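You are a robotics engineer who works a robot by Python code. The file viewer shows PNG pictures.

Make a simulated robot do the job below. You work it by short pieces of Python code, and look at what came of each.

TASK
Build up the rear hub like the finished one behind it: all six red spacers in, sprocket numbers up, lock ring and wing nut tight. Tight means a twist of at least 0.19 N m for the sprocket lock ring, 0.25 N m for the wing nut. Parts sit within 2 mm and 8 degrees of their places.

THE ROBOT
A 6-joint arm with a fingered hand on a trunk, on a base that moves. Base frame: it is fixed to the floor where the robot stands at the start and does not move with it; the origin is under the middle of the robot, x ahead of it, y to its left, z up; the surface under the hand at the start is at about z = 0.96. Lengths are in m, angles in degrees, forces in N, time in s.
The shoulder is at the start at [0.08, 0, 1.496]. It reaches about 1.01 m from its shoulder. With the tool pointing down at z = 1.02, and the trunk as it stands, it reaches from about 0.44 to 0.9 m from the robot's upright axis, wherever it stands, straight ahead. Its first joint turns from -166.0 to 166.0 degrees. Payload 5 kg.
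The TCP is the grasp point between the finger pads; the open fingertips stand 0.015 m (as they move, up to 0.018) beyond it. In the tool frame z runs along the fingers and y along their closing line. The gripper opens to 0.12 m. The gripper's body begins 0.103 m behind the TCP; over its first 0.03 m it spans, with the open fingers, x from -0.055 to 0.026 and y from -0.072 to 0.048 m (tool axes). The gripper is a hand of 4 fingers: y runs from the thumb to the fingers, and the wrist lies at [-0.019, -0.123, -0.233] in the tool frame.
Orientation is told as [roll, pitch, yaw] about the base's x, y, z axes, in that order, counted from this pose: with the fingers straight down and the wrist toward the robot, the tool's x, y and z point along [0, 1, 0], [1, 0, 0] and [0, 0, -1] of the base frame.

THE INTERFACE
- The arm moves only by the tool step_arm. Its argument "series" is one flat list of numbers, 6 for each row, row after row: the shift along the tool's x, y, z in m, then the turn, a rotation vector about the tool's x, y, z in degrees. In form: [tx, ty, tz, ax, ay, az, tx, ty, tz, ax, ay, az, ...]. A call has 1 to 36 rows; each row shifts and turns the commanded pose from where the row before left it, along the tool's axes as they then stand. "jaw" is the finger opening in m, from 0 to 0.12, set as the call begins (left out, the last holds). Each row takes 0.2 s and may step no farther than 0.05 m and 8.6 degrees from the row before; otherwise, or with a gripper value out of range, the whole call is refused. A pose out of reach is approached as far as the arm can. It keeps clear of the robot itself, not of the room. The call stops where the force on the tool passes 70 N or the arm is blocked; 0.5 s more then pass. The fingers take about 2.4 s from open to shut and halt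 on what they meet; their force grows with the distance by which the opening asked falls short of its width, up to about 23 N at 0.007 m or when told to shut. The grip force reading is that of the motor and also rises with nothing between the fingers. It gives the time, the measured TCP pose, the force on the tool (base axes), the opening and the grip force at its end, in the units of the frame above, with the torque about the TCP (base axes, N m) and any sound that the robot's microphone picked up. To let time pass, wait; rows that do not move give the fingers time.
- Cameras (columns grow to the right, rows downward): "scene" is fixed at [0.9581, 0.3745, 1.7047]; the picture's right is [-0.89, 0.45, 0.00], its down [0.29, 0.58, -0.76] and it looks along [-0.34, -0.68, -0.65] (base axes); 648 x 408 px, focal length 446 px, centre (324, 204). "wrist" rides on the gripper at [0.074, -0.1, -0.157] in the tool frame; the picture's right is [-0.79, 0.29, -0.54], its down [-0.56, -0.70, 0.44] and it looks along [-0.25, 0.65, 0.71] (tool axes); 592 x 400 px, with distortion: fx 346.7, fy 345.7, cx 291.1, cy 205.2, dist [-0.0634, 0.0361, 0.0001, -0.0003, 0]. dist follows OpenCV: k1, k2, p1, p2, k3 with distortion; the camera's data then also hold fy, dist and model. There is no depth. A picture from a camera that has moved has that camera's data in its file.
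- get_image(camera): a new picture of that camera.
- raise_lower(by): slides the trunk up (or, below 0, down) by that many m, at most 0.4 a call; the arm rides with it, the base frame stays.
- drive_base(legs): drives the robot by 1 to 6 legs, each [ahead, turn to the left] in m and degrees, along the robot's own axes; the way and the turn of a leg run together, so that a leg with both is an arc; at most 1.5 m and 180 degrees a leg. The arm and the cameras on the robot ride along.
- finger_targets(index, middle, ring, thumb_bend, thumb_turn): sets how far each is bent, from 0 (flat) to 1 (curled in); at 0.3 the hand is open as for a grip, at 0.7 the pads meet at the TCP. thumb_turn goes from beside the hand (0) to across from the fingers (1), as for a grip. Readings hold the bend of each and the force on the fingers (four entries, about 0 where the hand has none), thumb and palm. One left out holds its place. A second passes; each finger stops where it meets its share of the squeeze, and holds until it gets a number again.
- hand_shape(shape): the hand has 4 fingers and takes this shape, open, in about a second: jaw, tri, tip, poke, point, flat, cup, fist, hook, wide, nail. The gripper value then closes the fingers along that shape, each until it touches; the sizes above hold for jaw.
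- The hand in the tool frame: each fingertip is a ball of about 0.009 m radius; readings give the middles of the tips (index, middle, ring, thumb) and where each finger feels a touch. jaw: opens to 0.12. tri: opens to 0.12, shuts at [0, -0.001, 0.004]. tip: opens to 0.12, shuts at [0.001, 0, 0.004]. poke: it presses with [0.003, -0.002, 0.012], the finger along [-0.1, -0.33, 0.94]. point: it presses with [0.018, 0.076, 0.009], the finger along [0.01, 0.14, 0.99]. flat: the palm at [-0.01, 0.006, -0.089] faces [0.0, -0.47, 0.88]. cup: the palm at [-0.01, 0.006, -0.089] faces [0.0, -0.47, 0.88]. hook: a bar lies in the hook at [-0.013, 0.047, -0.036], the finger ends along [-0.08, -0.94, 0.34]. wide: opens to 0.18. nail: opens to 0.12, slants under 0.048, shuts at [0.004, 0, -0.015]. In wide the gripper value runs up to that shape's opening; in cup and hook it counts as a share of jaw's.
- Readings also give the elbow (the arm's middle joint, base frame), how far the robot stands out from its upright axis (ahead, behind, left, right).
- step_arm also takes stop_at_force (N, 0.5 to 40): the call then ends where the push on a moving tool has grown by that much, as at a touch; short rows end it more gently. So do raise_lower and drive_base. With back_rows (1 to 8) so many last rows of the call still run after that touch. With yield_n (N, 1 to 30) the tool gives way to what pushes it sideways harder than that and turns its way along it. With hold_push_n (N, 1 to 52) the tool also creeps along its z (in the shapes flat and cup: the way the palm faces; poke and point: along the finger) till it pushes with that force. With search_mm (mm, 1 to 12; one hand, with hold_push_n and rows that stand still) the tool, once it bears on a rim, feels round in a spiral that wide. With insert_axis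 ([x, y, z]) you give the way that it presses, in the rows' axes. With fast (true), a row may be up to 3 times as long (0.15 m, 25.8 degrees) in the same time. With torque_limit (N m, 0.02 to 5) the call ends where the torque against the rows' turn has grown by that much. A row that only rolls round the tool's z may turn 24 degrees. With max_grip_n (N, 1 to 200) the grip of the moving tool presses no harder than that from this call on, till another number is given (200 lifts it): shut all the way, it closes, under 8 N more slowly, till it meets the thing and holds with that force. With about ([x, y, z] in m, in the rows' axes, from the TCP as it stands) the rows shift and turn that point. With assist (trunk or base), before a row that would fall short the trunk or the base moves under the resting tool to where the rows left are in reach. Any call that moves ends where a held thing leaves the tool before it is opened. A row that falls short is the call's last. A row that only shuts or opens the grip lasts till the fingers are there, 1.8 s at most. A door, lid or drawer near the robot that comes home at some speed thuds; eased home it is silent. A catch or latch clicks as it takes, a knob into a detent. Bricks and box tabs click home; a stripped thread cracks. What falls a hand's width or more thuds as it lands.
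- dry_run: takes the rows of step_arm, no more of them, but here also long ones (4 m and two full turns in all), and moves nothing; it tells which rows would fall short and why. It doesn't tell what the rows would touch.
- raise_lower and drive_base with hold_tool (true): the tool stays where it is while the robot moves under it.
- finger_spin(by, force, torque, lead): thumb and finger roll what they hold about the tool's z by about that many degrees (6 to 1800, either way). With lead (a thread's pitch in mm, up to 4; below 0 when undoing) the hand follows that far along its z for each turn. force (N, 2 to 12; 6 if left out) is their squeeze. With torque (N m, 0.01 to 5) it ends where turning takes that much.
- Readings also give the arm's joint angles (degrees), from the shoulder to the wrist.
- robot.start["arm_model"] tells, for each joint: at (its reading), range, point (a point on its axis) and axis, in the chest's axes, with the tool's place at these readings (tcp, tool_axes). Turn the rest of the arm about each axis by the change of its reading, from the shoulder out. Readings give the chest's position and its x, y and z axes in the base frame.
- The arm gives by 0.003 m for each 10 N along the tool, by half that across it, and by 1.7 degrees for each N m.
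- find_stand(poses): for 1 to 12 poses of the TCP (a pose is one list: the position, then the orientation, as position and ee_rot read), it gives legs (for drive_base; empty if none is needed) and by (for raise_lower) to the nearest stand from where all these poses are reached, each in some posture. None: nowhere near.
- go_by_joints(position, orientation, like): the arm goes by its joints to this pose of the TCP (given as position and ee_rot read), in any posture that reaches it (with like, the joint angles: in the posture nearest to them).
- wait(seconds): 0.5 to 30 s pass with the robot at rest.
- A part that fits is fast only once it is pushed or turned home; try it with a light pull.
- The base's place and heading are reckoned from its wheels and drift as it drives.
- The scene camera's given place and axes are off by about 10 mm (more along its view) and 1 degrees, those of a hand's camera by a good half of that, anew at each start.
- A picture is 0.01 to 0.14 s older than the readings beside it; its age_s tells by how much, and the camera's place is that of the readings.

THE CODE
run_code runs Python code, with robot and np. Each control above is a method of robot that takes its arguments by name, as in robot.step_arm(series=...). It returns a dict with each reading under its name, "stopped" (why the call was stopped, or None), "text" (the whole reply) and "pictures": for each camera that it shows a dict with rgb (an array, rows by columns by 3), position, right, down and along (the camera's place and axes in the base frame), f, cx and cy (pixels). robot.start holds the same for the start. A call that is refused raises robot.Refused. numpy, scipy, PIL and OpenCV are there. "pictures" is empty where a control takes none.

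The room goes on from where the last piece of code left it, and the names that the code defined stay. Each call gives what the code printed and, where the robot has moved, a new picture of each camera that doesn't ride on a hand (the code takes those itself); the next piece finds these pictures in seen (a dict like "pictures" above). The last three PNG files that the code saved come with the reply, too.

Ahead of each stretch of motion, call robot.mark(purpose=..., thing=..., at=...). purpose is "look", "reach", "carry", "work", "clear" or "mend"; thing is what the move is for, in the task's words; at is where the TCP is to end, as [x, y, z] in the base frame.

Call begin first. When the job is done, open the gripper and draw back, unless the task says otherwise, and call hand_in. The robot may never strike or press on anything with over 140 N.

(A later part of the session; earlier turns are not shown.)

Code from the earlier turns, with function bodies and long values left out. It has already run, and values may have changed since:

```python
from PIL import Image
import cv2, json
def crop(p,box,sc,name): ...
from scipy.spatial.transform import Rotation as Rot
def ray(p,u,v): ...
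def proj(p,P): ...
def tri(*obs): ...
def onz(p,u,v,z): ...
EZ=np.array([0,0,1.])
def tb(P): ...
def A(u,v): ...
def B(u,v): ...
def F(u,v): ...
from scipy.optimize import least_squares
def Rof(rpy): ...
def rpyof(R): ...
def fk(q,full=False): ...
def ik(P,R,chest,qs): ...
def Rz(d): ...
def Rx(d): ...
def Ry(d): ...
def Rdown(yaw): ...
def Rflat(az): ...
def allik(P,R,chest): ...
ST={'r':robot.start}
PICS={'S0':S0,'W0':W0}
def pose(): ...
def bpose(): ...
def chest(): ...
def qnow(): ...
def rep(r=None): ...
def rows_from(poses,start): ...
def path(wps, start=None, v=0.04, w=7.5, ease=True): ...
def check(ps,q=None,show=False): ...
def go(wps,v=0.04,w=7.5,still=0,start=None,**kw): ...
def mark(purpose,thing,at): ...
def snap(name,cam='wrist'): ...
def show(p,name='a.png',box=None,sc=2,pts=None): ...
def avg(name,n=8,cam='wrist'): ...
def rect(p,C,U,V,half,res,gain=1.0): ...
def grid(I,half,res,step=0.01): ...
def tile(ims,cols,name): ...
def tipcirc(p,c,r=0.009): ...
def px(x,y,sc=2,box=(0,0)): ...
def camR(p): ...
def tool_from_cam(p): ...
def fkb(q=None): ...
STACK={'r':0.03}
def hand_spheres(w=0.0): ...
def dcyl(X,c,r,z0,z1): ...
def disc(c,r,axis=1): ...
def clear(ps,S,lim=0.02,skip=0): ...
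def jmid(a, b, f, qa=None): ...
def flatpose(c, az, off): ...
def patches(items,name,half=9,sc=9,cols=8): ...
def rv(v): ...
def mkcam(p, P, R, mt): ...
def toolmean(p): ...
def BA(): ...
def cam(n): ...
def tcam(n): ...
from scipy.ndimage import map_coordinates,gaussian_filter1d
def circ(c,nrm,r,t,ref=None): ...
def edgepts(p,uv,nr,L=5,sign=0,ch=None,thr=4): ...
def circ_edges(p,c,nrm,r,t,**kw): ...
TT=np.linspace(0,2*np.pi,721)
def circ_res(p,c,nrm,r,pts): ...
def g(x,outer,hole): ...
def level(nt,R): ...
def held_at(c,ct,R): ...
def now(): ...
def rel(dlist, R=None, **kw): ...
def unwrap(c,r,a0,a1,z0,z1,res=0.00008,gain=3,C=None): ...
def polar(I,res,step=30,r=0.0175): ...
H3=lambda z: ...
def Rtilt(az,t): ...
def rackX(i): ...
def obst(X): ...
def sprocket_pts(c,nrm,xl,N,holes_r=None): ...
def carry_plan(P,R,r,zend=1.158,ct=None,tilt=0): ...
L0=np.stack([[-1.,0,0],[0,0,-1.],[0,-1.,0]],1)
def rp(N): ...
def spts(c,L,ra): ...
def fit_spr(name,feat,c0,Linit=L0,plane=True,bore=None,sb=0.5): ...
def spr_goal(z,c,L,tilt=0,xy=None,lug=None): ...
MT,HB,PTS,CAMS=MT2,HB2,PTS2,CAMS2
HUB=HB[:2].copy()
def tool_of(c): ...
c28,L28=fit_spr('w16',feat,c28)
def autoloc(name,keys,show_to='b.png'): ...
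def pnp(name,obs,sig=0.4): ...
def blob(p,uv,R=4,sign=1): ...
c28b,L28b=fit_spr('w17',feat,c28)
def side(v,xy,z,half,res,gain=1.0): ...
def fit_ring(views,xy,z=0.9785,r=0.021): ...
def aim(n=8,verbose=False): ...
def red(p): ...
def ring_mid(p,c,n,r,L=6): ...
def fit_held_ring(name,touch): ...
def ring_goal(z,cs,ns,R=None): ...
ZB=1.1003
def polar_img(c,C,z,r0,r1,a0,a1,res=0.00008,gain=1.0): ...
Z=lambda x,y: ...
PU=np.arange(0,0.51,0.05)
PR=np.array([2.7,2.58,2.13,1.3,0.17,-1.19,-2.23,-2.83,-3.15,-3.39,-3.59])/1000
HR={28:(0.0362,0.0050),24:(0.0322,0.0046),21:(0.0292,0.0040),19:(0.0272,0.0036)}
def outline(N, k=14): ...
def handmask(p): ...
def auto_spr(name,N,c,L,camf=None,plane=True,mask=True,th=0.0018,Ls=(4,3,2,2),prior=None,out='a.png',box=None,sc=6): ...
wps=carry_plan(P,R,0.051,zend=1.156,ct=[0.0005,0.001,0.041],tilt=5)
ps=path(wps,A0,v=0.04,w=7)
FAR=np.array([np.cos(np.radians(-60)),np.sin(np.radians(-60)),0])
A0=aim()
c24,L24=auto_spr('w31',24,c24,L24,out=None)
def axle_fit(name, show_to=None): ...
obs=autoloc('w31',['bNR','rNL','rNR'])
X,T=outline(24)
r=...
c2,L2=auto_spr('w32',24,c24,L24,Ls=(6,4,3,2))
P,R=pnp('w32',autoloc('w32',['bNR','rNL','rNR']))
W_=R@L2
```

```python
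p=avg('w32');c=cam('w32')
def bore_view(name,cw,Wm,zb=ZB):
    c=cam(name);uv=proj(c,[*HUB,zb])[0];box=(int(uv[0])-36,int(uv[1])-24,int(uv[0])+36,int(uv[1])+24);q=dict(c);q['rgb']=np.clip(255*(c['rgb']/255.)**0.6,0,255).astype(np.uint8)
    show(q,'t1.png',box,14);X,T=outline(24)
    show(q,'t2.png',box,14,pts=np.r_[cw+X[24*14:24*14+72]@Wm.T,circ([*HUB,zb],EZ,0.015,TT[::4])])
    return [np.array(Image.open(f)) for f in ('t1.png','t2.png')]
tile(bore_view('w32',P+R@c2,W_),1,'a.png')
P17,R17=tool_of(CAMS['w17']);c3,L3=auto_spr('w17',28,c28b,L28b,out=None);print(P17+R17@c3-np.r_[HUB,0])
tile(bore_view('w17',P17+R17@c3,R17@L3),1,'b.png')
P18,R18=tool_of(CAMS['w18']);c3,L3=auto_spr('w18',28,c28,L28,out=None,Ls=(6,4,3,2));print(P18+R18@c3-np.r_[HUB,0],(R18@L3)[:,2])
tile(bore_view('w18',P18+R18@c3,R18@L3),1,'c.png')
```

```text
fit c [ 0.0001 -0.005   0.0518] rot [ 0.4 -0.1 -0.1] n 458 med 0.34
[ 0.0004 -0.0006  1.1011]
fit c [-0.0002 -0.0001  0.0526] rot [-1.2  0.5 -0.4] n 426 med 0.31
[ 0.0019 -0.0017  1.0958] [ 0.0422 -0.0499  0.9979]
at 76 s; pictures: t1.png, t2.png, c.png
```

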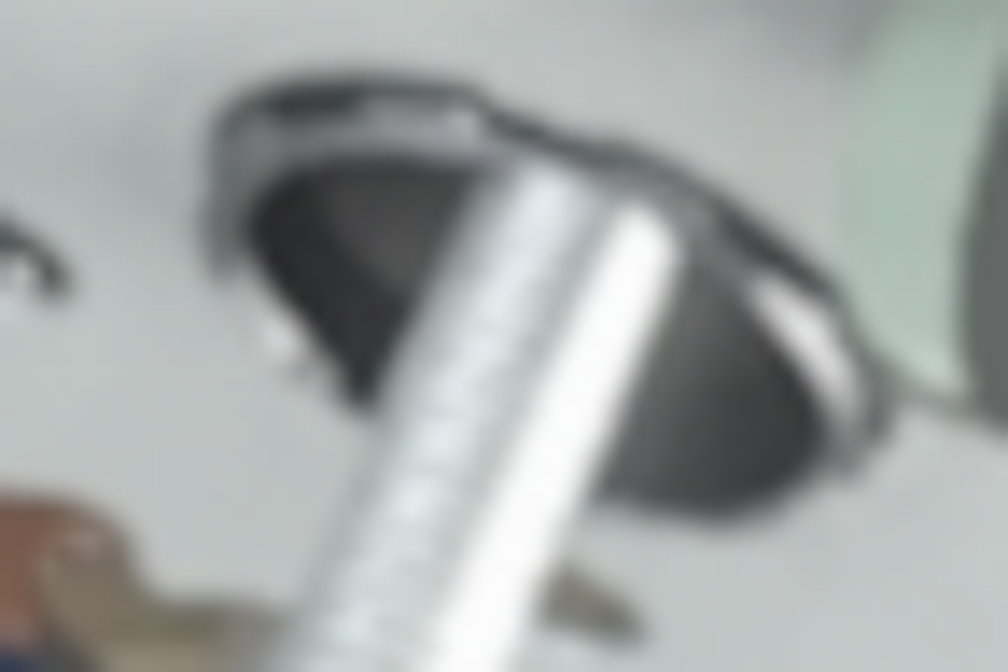

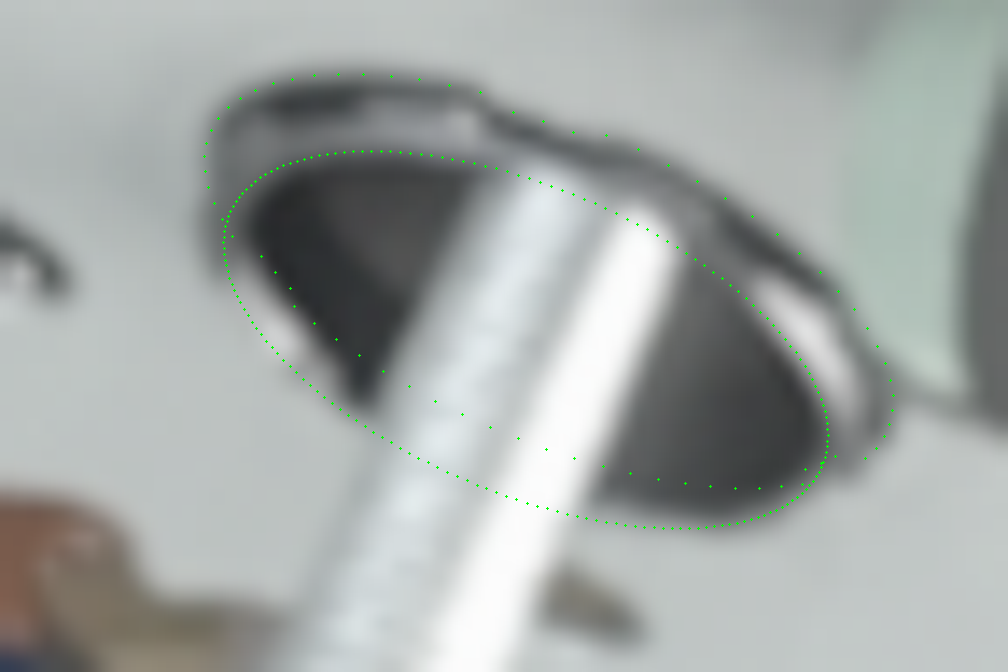

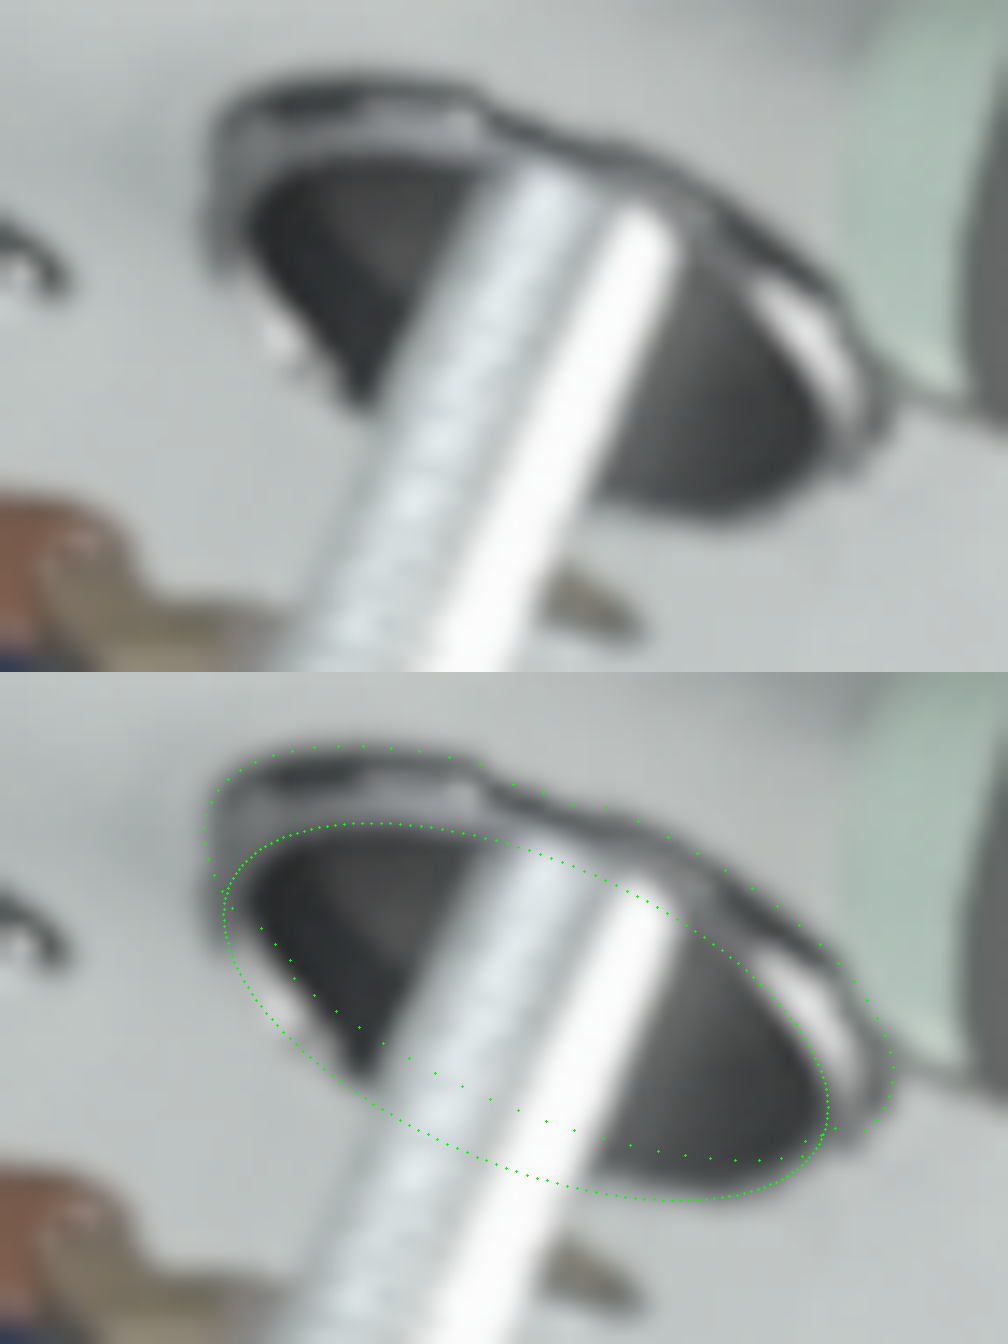

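View /workdir/runs/start0/a.png

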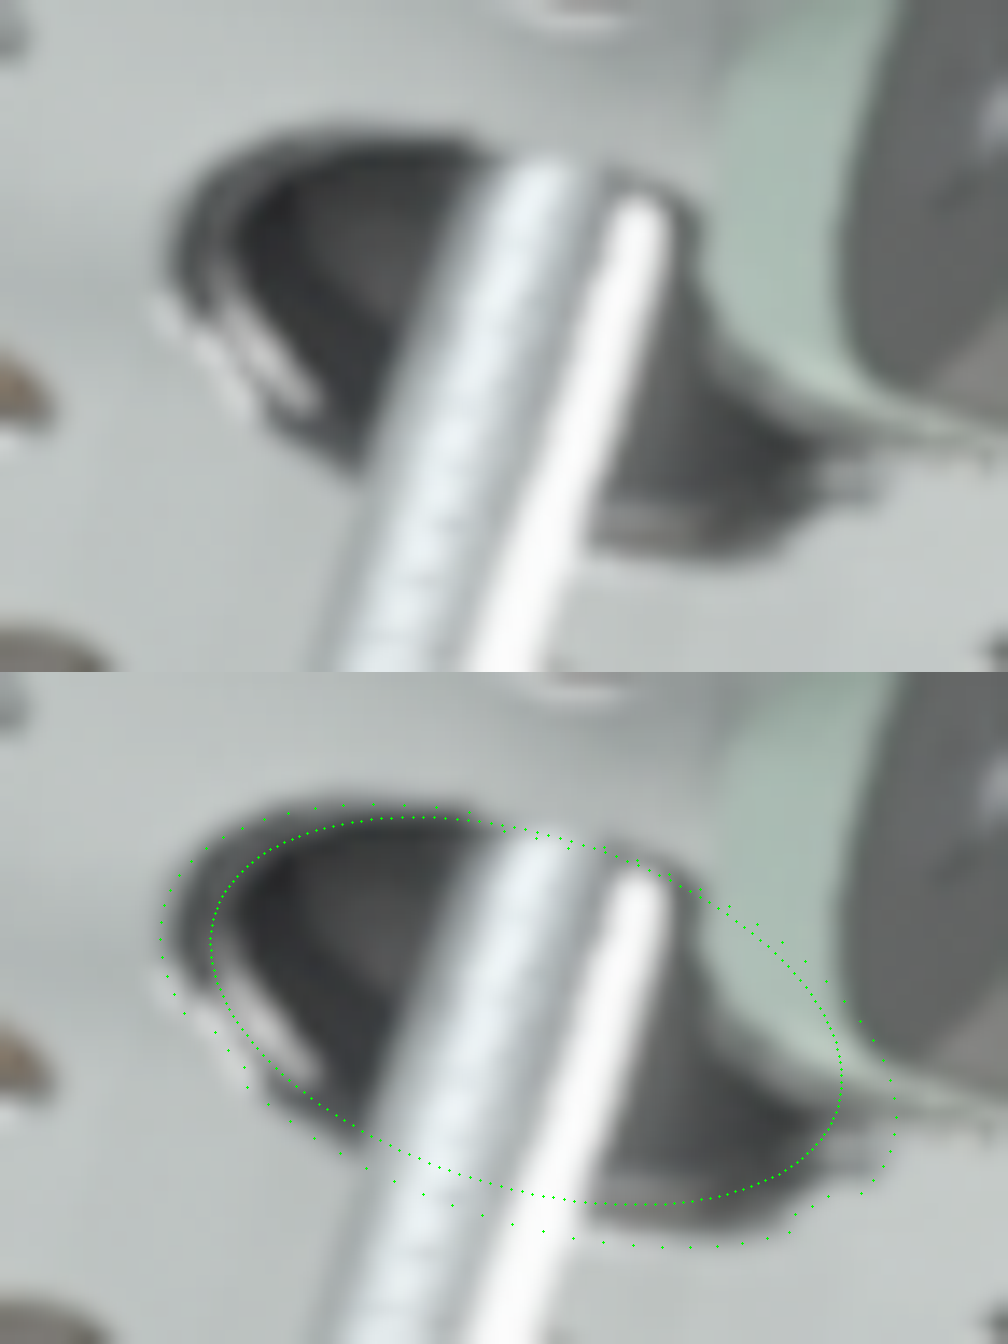

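```python
r=rel([[0.0005,-0.0007,0],[0.0005,-0.0006,0],[0,0,0],[0,0,0]],R);print(r['mean force'])
p=avg('w33',4);c2,L2=auto_spr('w33',24,c24,L24,Ls=(6,4,3,2));P,R=pnp('w33',autoloc('w33',['bNR','rNL','rNR']));W_=R@L2
print(P+R@c2-np.r_[HUB,0],np.degrees(np.arctan2(W_[1,0],W_[0,0])),W_[:,2])
```

```text
t 77.0 P [0.7391 0.0219 1.1024] rpy [ -7.7  82.9 111.6] F [-0.5  0.7  1.2] T [ 0.024 -0.055  0.02 ] w 0.0002 gf 23.1 ff [12.4, 11.1, 0.0, 0.0, 22.9, 0.1] q [-25.2, 7.3, 0.0, 105.5, -47.2, -102.3, -108.7] stop None 
[-0.47, 0.98, 1.76]
fit c [-0.0027 -0.004   0.044 ] rot [-5.1 -0.8  0.3] n 386 med 0.38
pnp ['bNR', 'rNL', 'rNR'] [-0.1  0.6  0.1  0.1  0.1 -0.4] [ 0.5  0.1 -0.2 -0.9 -0.1  0.8]
[ 0.0011 -0.0011  1.1   ] 30.23359028327476 [ 0.0054 -0.0357  0.9993]
at 77 s; pictures: scene, a.png
```

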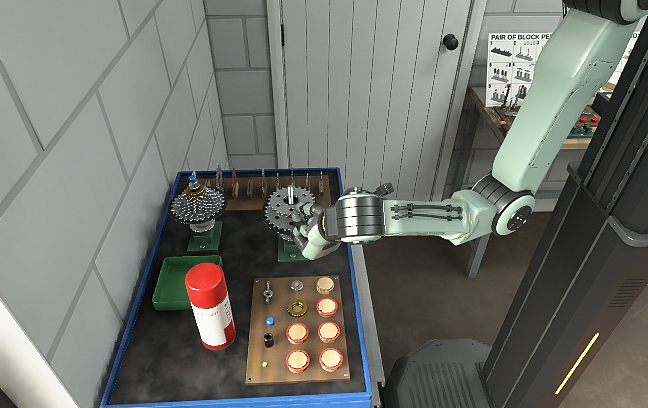

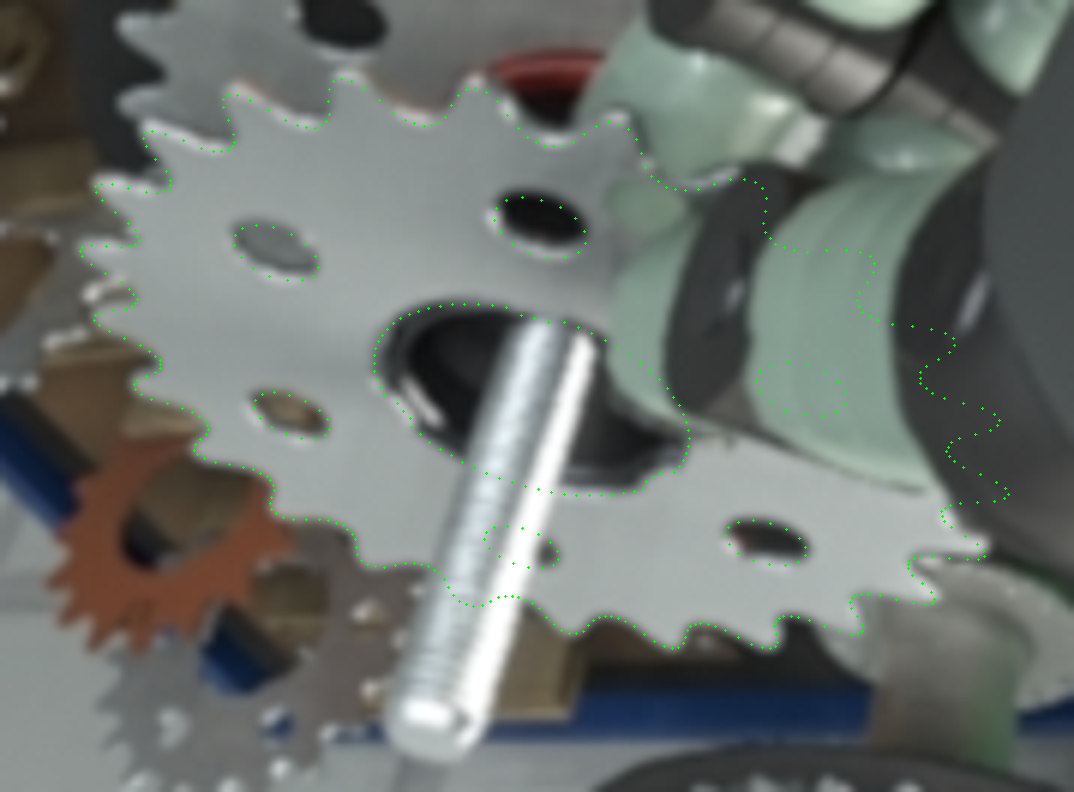

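```python
p=avg('w33',12)
def gam(c,g=0.6):
    q=dict(c);q['rgb']=np.clip(255*(c['rgb']/255.)**g,0,255).astype(np.uint8);return q
CAMS['w33']['rgb']=p['rgb']
ims=[]
for v in ('w17','w32','w33','w18'):
    ims.append(polar(rect(gam(cam(v),0.8),[*HUB,ZB],[1,0,0],[0,1,0],0.026,0.00008),0.00008))
tile(ims,2,'b.png')
def bore_view(name,cw,Wm,zb=ZB):
    c=cam(name);uv=proj(c,[*HUB,zb])[0];box=(int(uv[0])-36,int(uv[1])-24,int(uv[0])+36,int(uv[1])+24);q=gam(c)
    show(q,'/tmp/t1.png',box,14);X,T=outline(24)
    show(q,'/tmp/t2.png',box,14,pts=np.r_[cw+X[24*14:24*14+72]@Wm.T,circ([*HUB,zb],EZ,0.015,TT[::4])])
    return [np.array(Image.open(f)) for f in ('/tmp/t1.png','/tmp/t2.png')]
tile(bore_view('w33',P+R@c2,W_),1,'a.png')
print(ST['r']['ft_torque'],ST['r'].get('touch'))
```

```text
[0.0, -0.06, 0.02] [[0.0099, 0.0011, 0.0037], [-0.0135, 0.001, 0.004], None, [-0.0006, -0.0004, 0.004]]
at 77 s; pictures: t1.png, t2.png, a.png
```

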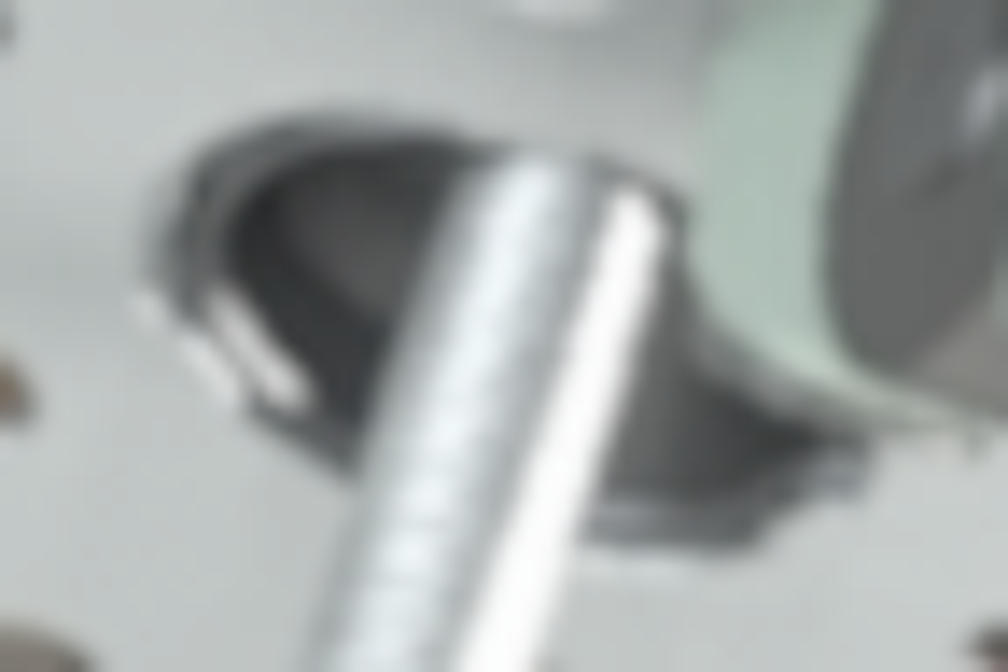

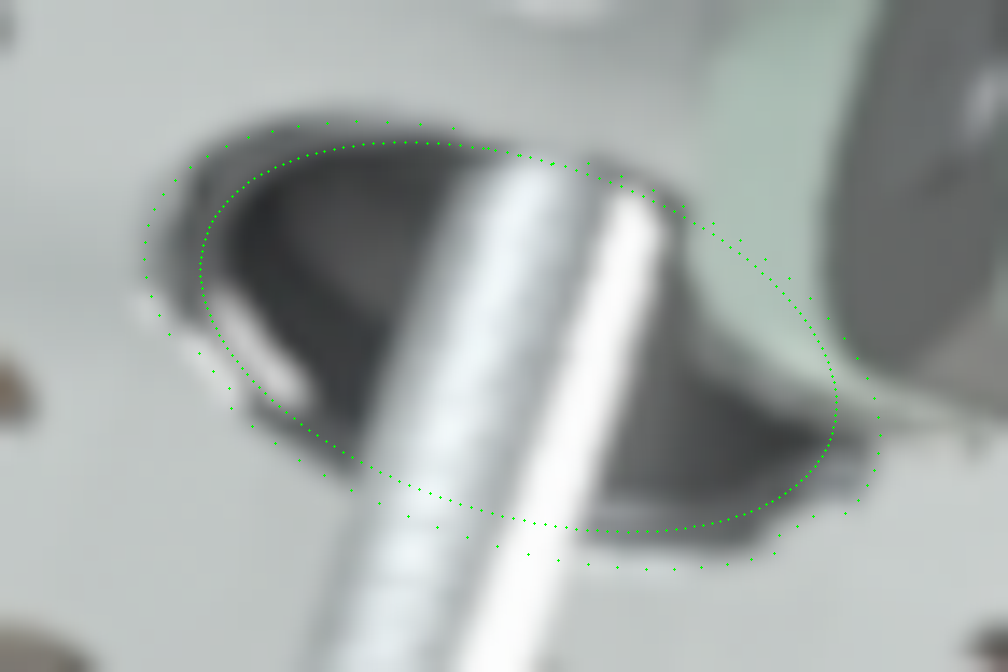

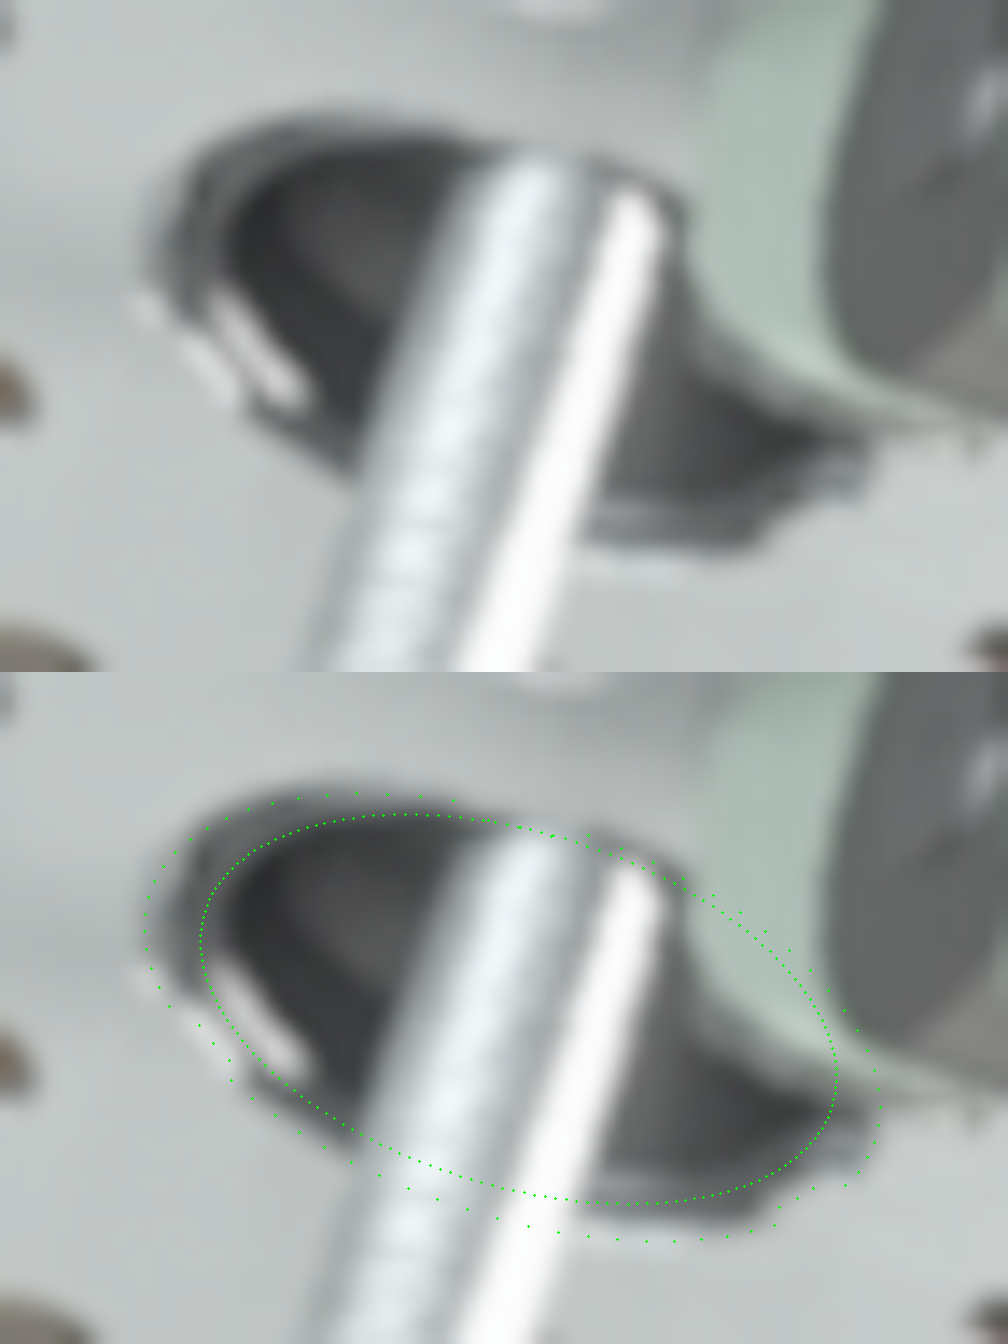

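```python
def axle_prof(name,z0=1.112,z1=1.134):
    c=cam(name);d=np.r_[HUB-c['position'][:2],0];d/=np.linalg.norm(d);u=np.cross(d,EZ)
    I=rect(c,[*HUB,1.118],u,EZ,0.026,0.0001,1.0);return grid(I,0.026,0.0001,0.005),u
tile([axle_prof(v)[0] for v in ('w17','w18','w32','w33')],2,'a.png');print(axle_prof('w33')[1])
```

```text
[-0.6028 -0.7979  0.    ]
at 77 s; pictures: a.png
```

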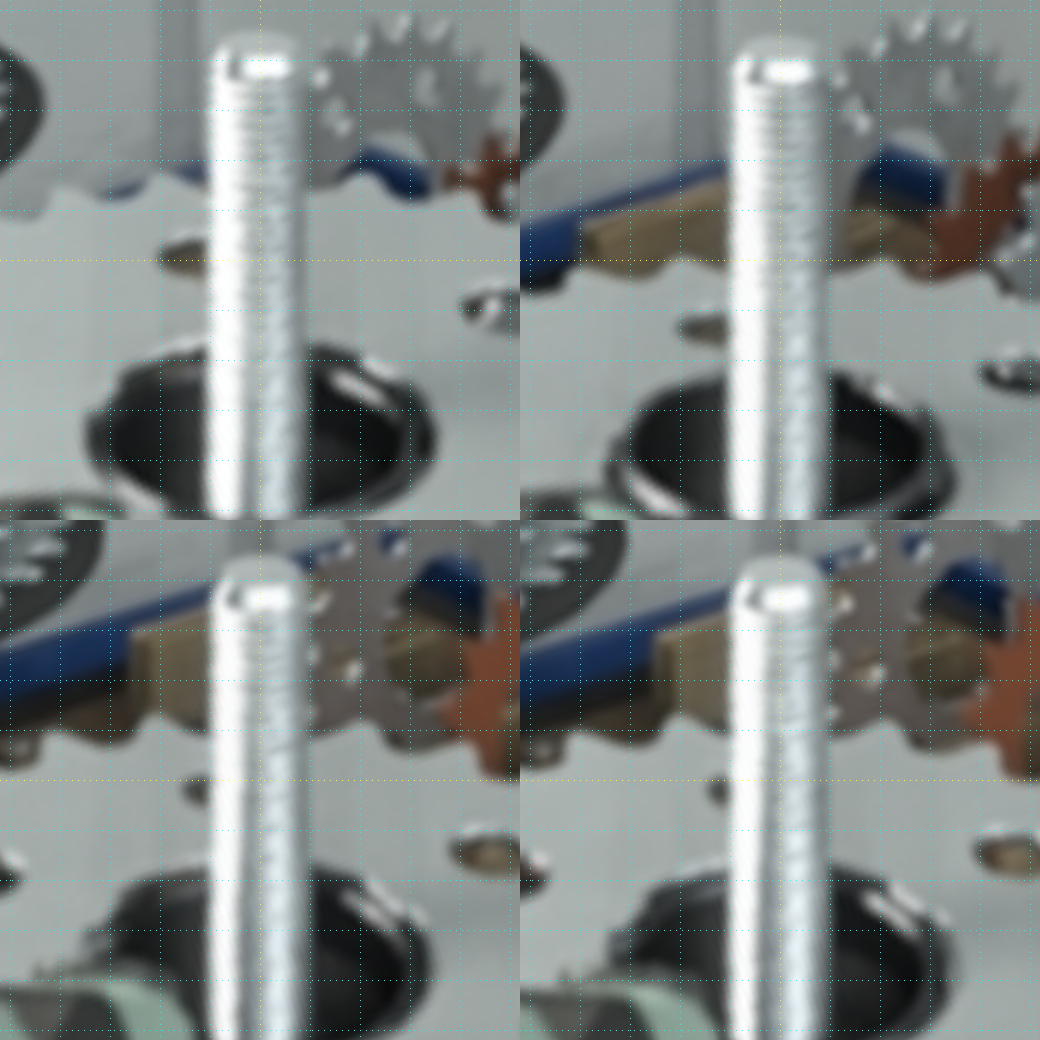

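```python
r=rel([-FAR*0.0008]*3+[[0,0,0]]*2,R);print(r['mean force'])
p=avg('w34',4);c2,L2=auto_spr('w34',24,c24,L24,Ls=(6,4,3,2));P,R=pnp('w34',autoloc('w34',['bNR','rNL','rNR']));W_=R@L2
print(P+R@c2-np.r_[HUB,0],np.degrees(np.arctan2(W_[1,0],W_[0,0])),W_[:,2])
```

```text
t 78.3 P [0.7393 0.0215 1.1018] rpy [ -8.2  82.9 111.2] F [ 0.5 -2.9  1.8] T [-0.005 -0.013 -0.03 ] w 0.0002 gf 23.0 ff [11.8, 11.0, 0.0, 0.1, 23.0, 0.1] q [-25.3, 7.4, 0.0, 105.3, -47.2, -102.3, -108.4] stop None 
[-1.01, -1.77, 1.32]
fit c [-0.0013 -0.0053  0.0392] rot [-4.   1.3  1. ] n 269 med 0.51
pnp ['bNR', 'rNL', 'rNR'] [ 0.2  0.4  0.1  0.1 -0.1 -1.8] [ 0.4  0.5  0.6 -0.4 -1.  -0.1]
[-0.0022  0.0027  1.1014] 31.051185231610244 [ 0.0444 -0.0342  0.9984]
at 78 s; pictures: scene, a.png
```

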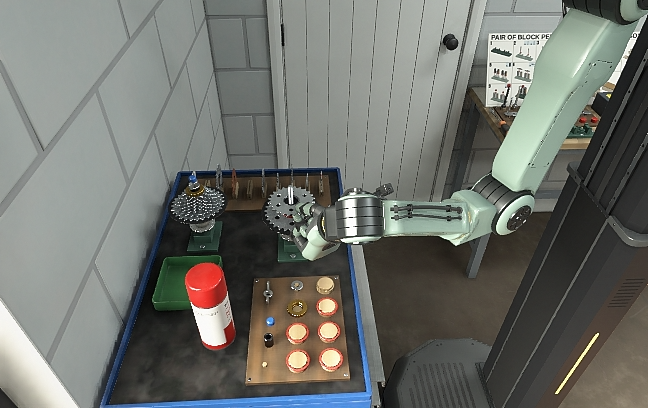

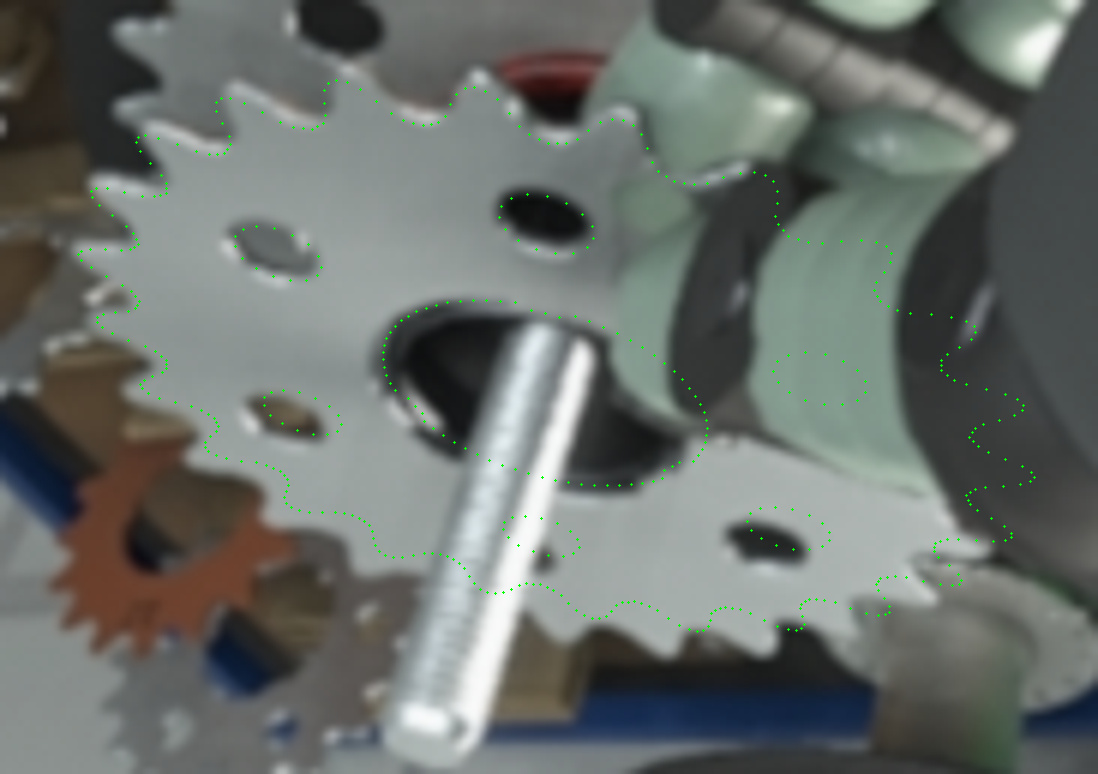

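```python
p=avg('w34',12);CAMS['w34']['rgb']=p['rgb']
c2,L2=auto_spr('w34',24,[-0.0027,-0.0045,0.044],L24@Rx(-5.5)@Ry(-0.8),Ls=(3,2,2),out='b.png');W_=R@L2
print(P+R@c2-np.r_[HUB,0],np.degrees(np.arctan2(W_[1,0],W_[0,0])),W_[:,2])
tile(bore_view('w34',P+R@c2,W_),1,'a.png')
Pa,Ra=aim(verbose=True);print(Pa,P)
tile([grid(rect(gam(cam(v),0.7),[*HUB,1.1],axle_prof(v)[1],EZ,0.024,0.00008),0.024,0.00008,0.005) for v in ('w32','w33','w34','w18')],2,'c.png')
```

```text
fit c [-0.0018 -0.0049  0.0436] rot [-0.9  0.1 -0.3] n 393 med 0.36
[ 0.0003 -0.0008  1.1005] 29.583530233613097 [-0.0072 -0.0143  0.9999]
aim-reading [-0.95  2.3   0.46 -2.12  1.44 -1.36] rms 0.46800842898566886
[0.7384 0.0238 1.1023] [0.7386 0.0226 1.1009]
at 78 s; pictures: scene, t2.png, a.png, c.png
```

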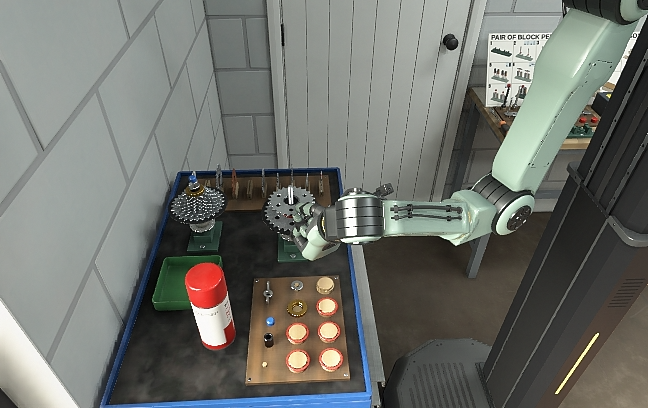

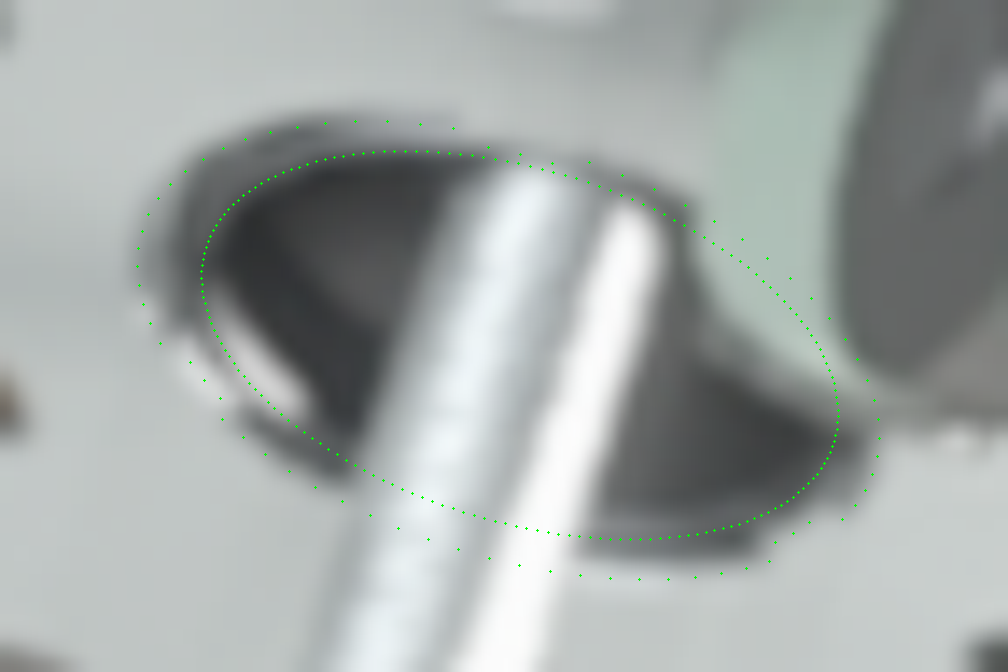

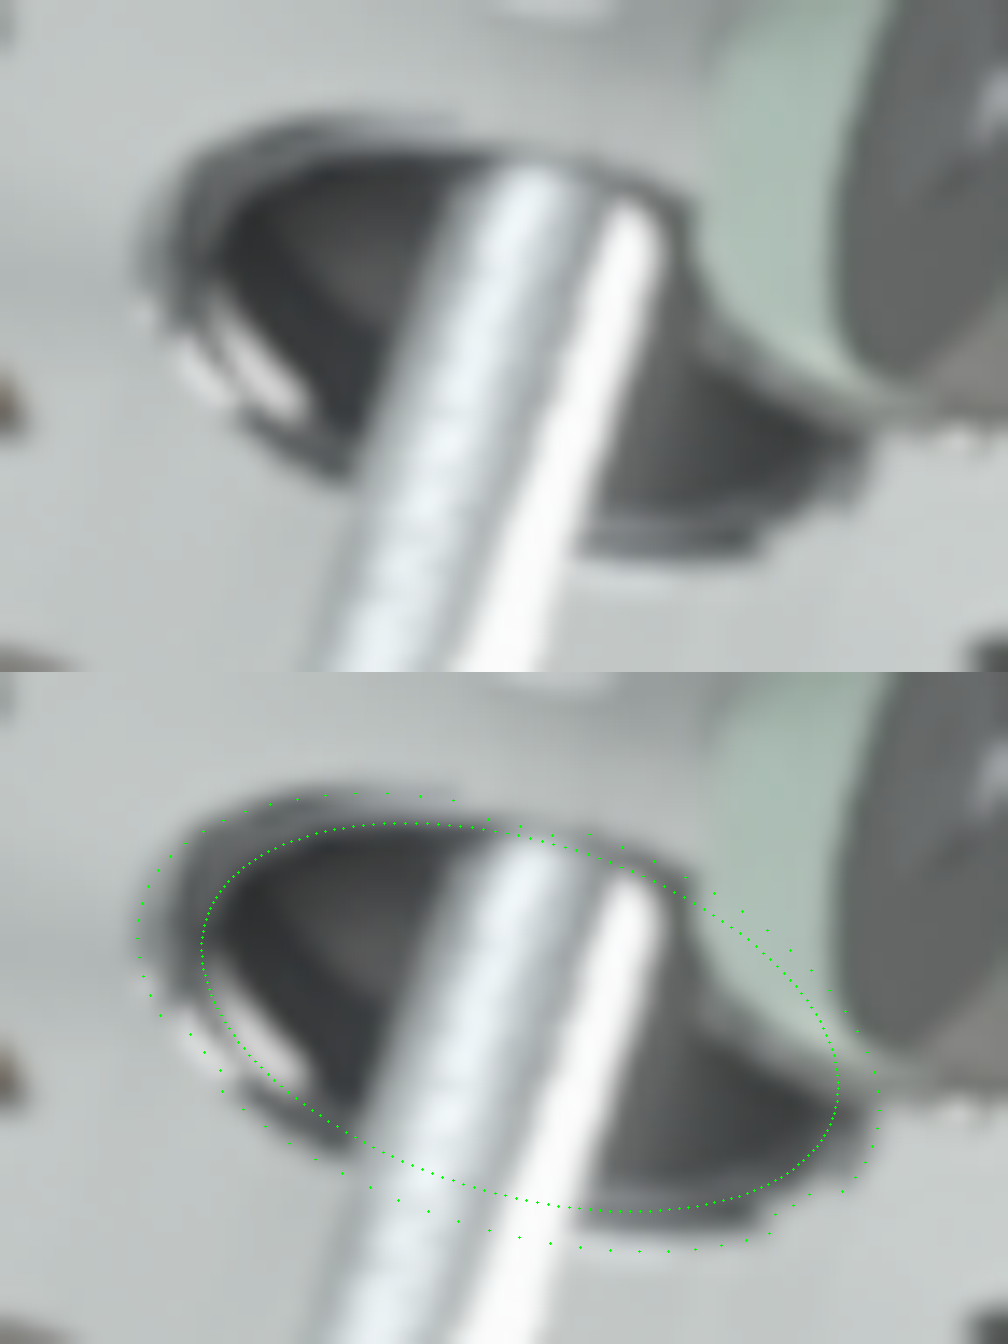

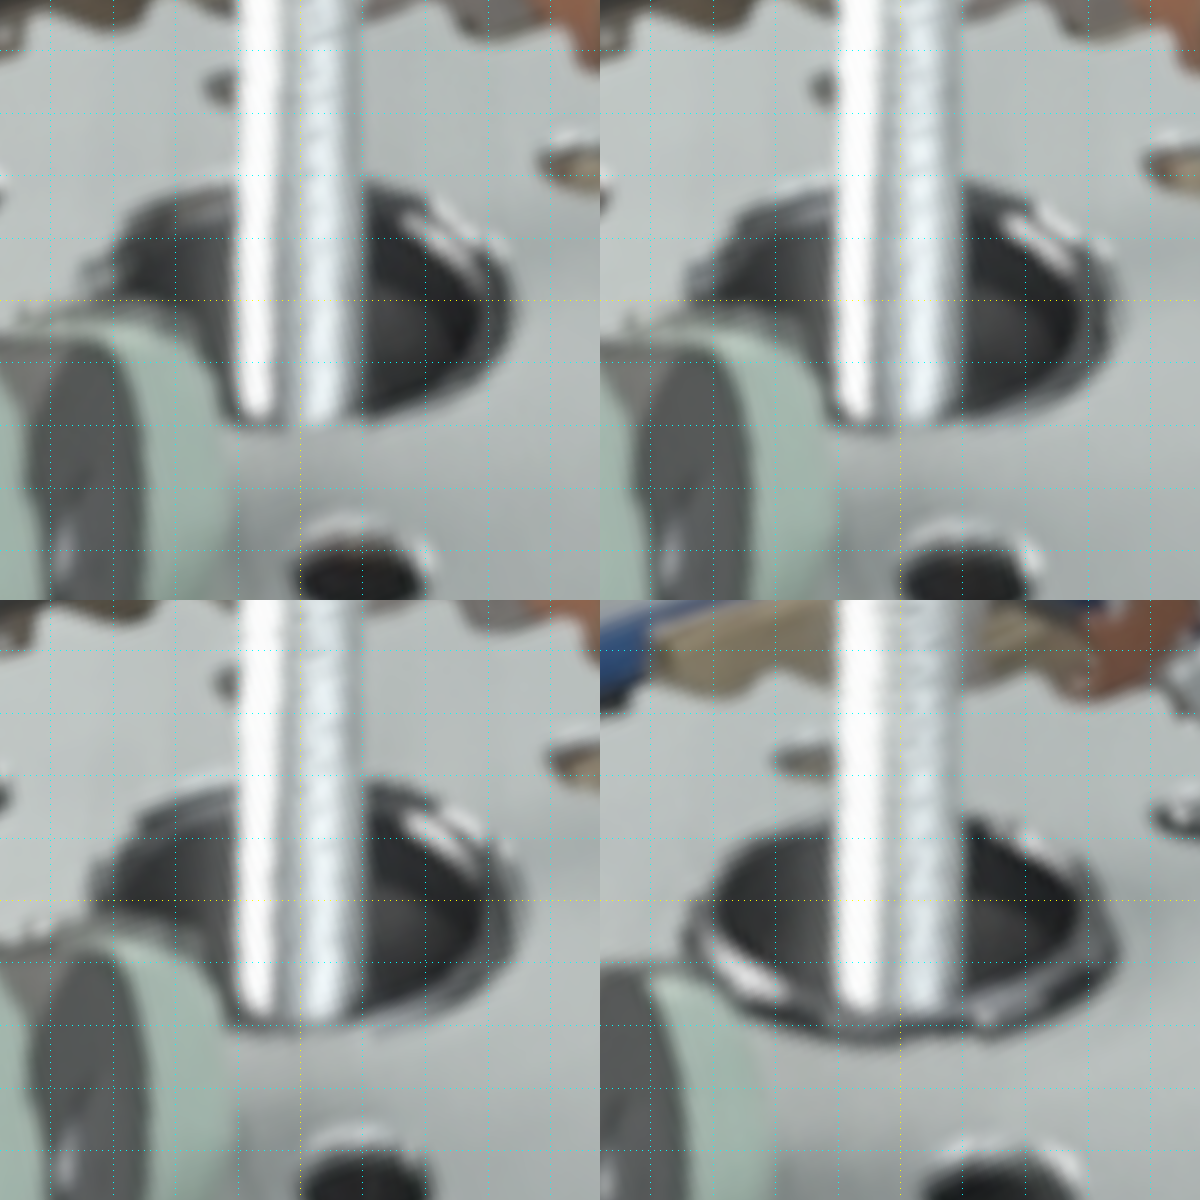

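```python
ZB=1.0992
r=rel([[0,0,0.0018],[0,0,0.0014],-FAR*0.0005,[0,0,0],[0,0,0]],R);print(r['mean force'])
def state(name,N,c,L,**kw):
    p=avg(name,6);best=None
    c2,L2=auto_spr(name,N,c,L,Ls=(3,3,2,2),**kw);P,R=pnp(name,autoloc(name,['bNR','rNL','rNR']));W_=R@L2;o=P+R@c2-np.r_[HUB,0]
    print('offset',o,'far %.1f right %.1f'%(o@FAR*1000,o@np.cross(EZ,FAR)*1000),'yaw %.1f'%np.degrees(np.arctan2(W_[1,0],W_[0,0])),'dip %.1f'%np.degrees(W_[:,2]@FAR),'TCP',P)
    return c2,L2,P,R
c2,L2,P,R=state('w35',24,[-0.0024,-0.002,0.044],L24@Rx(-2.5),out='b.png')
tile(bore_view('w35',P+R@c2,R@L2,ZB)[:1],1,'a.png')
```

```text
t 79.5 P [0.7395 0.0221 1.1069] rpy [ -7.2  82.7 112.2] F [ 2.7 -4.3 -0.8] T [0.056 0.046 0.   ] w 0.0002 gf 23.6 ff [11.6, 11.1, 0.1, 0.0, 21.0, 0.0] q [-25.3, 7.5, 0.0, 105.8, -47.2, -102.9, -108.9] stop None 
[0.28, -4.16, 0.04]
fit c [-0.0019 -0.0022  0.0444] rot [-0.6  0.7 -0.5] n 375 med 0.34
pnp ['bNR', 'rNL', 'rNR'] [ 0.1  0.8 -0.5  1.  -0.2 -1.1] [ 0.1  0.1  1.7 -0.1 -0.8 -0.5]
offset [ 0.0004 -0.0011  1.1014] far 1.2 right -0.2 yaw 29.6 dip 4.2 TCP [0.7383 0.0226 1.1048]
at 80 s; pictures: scene, t1.png, t2.png, a.png
```

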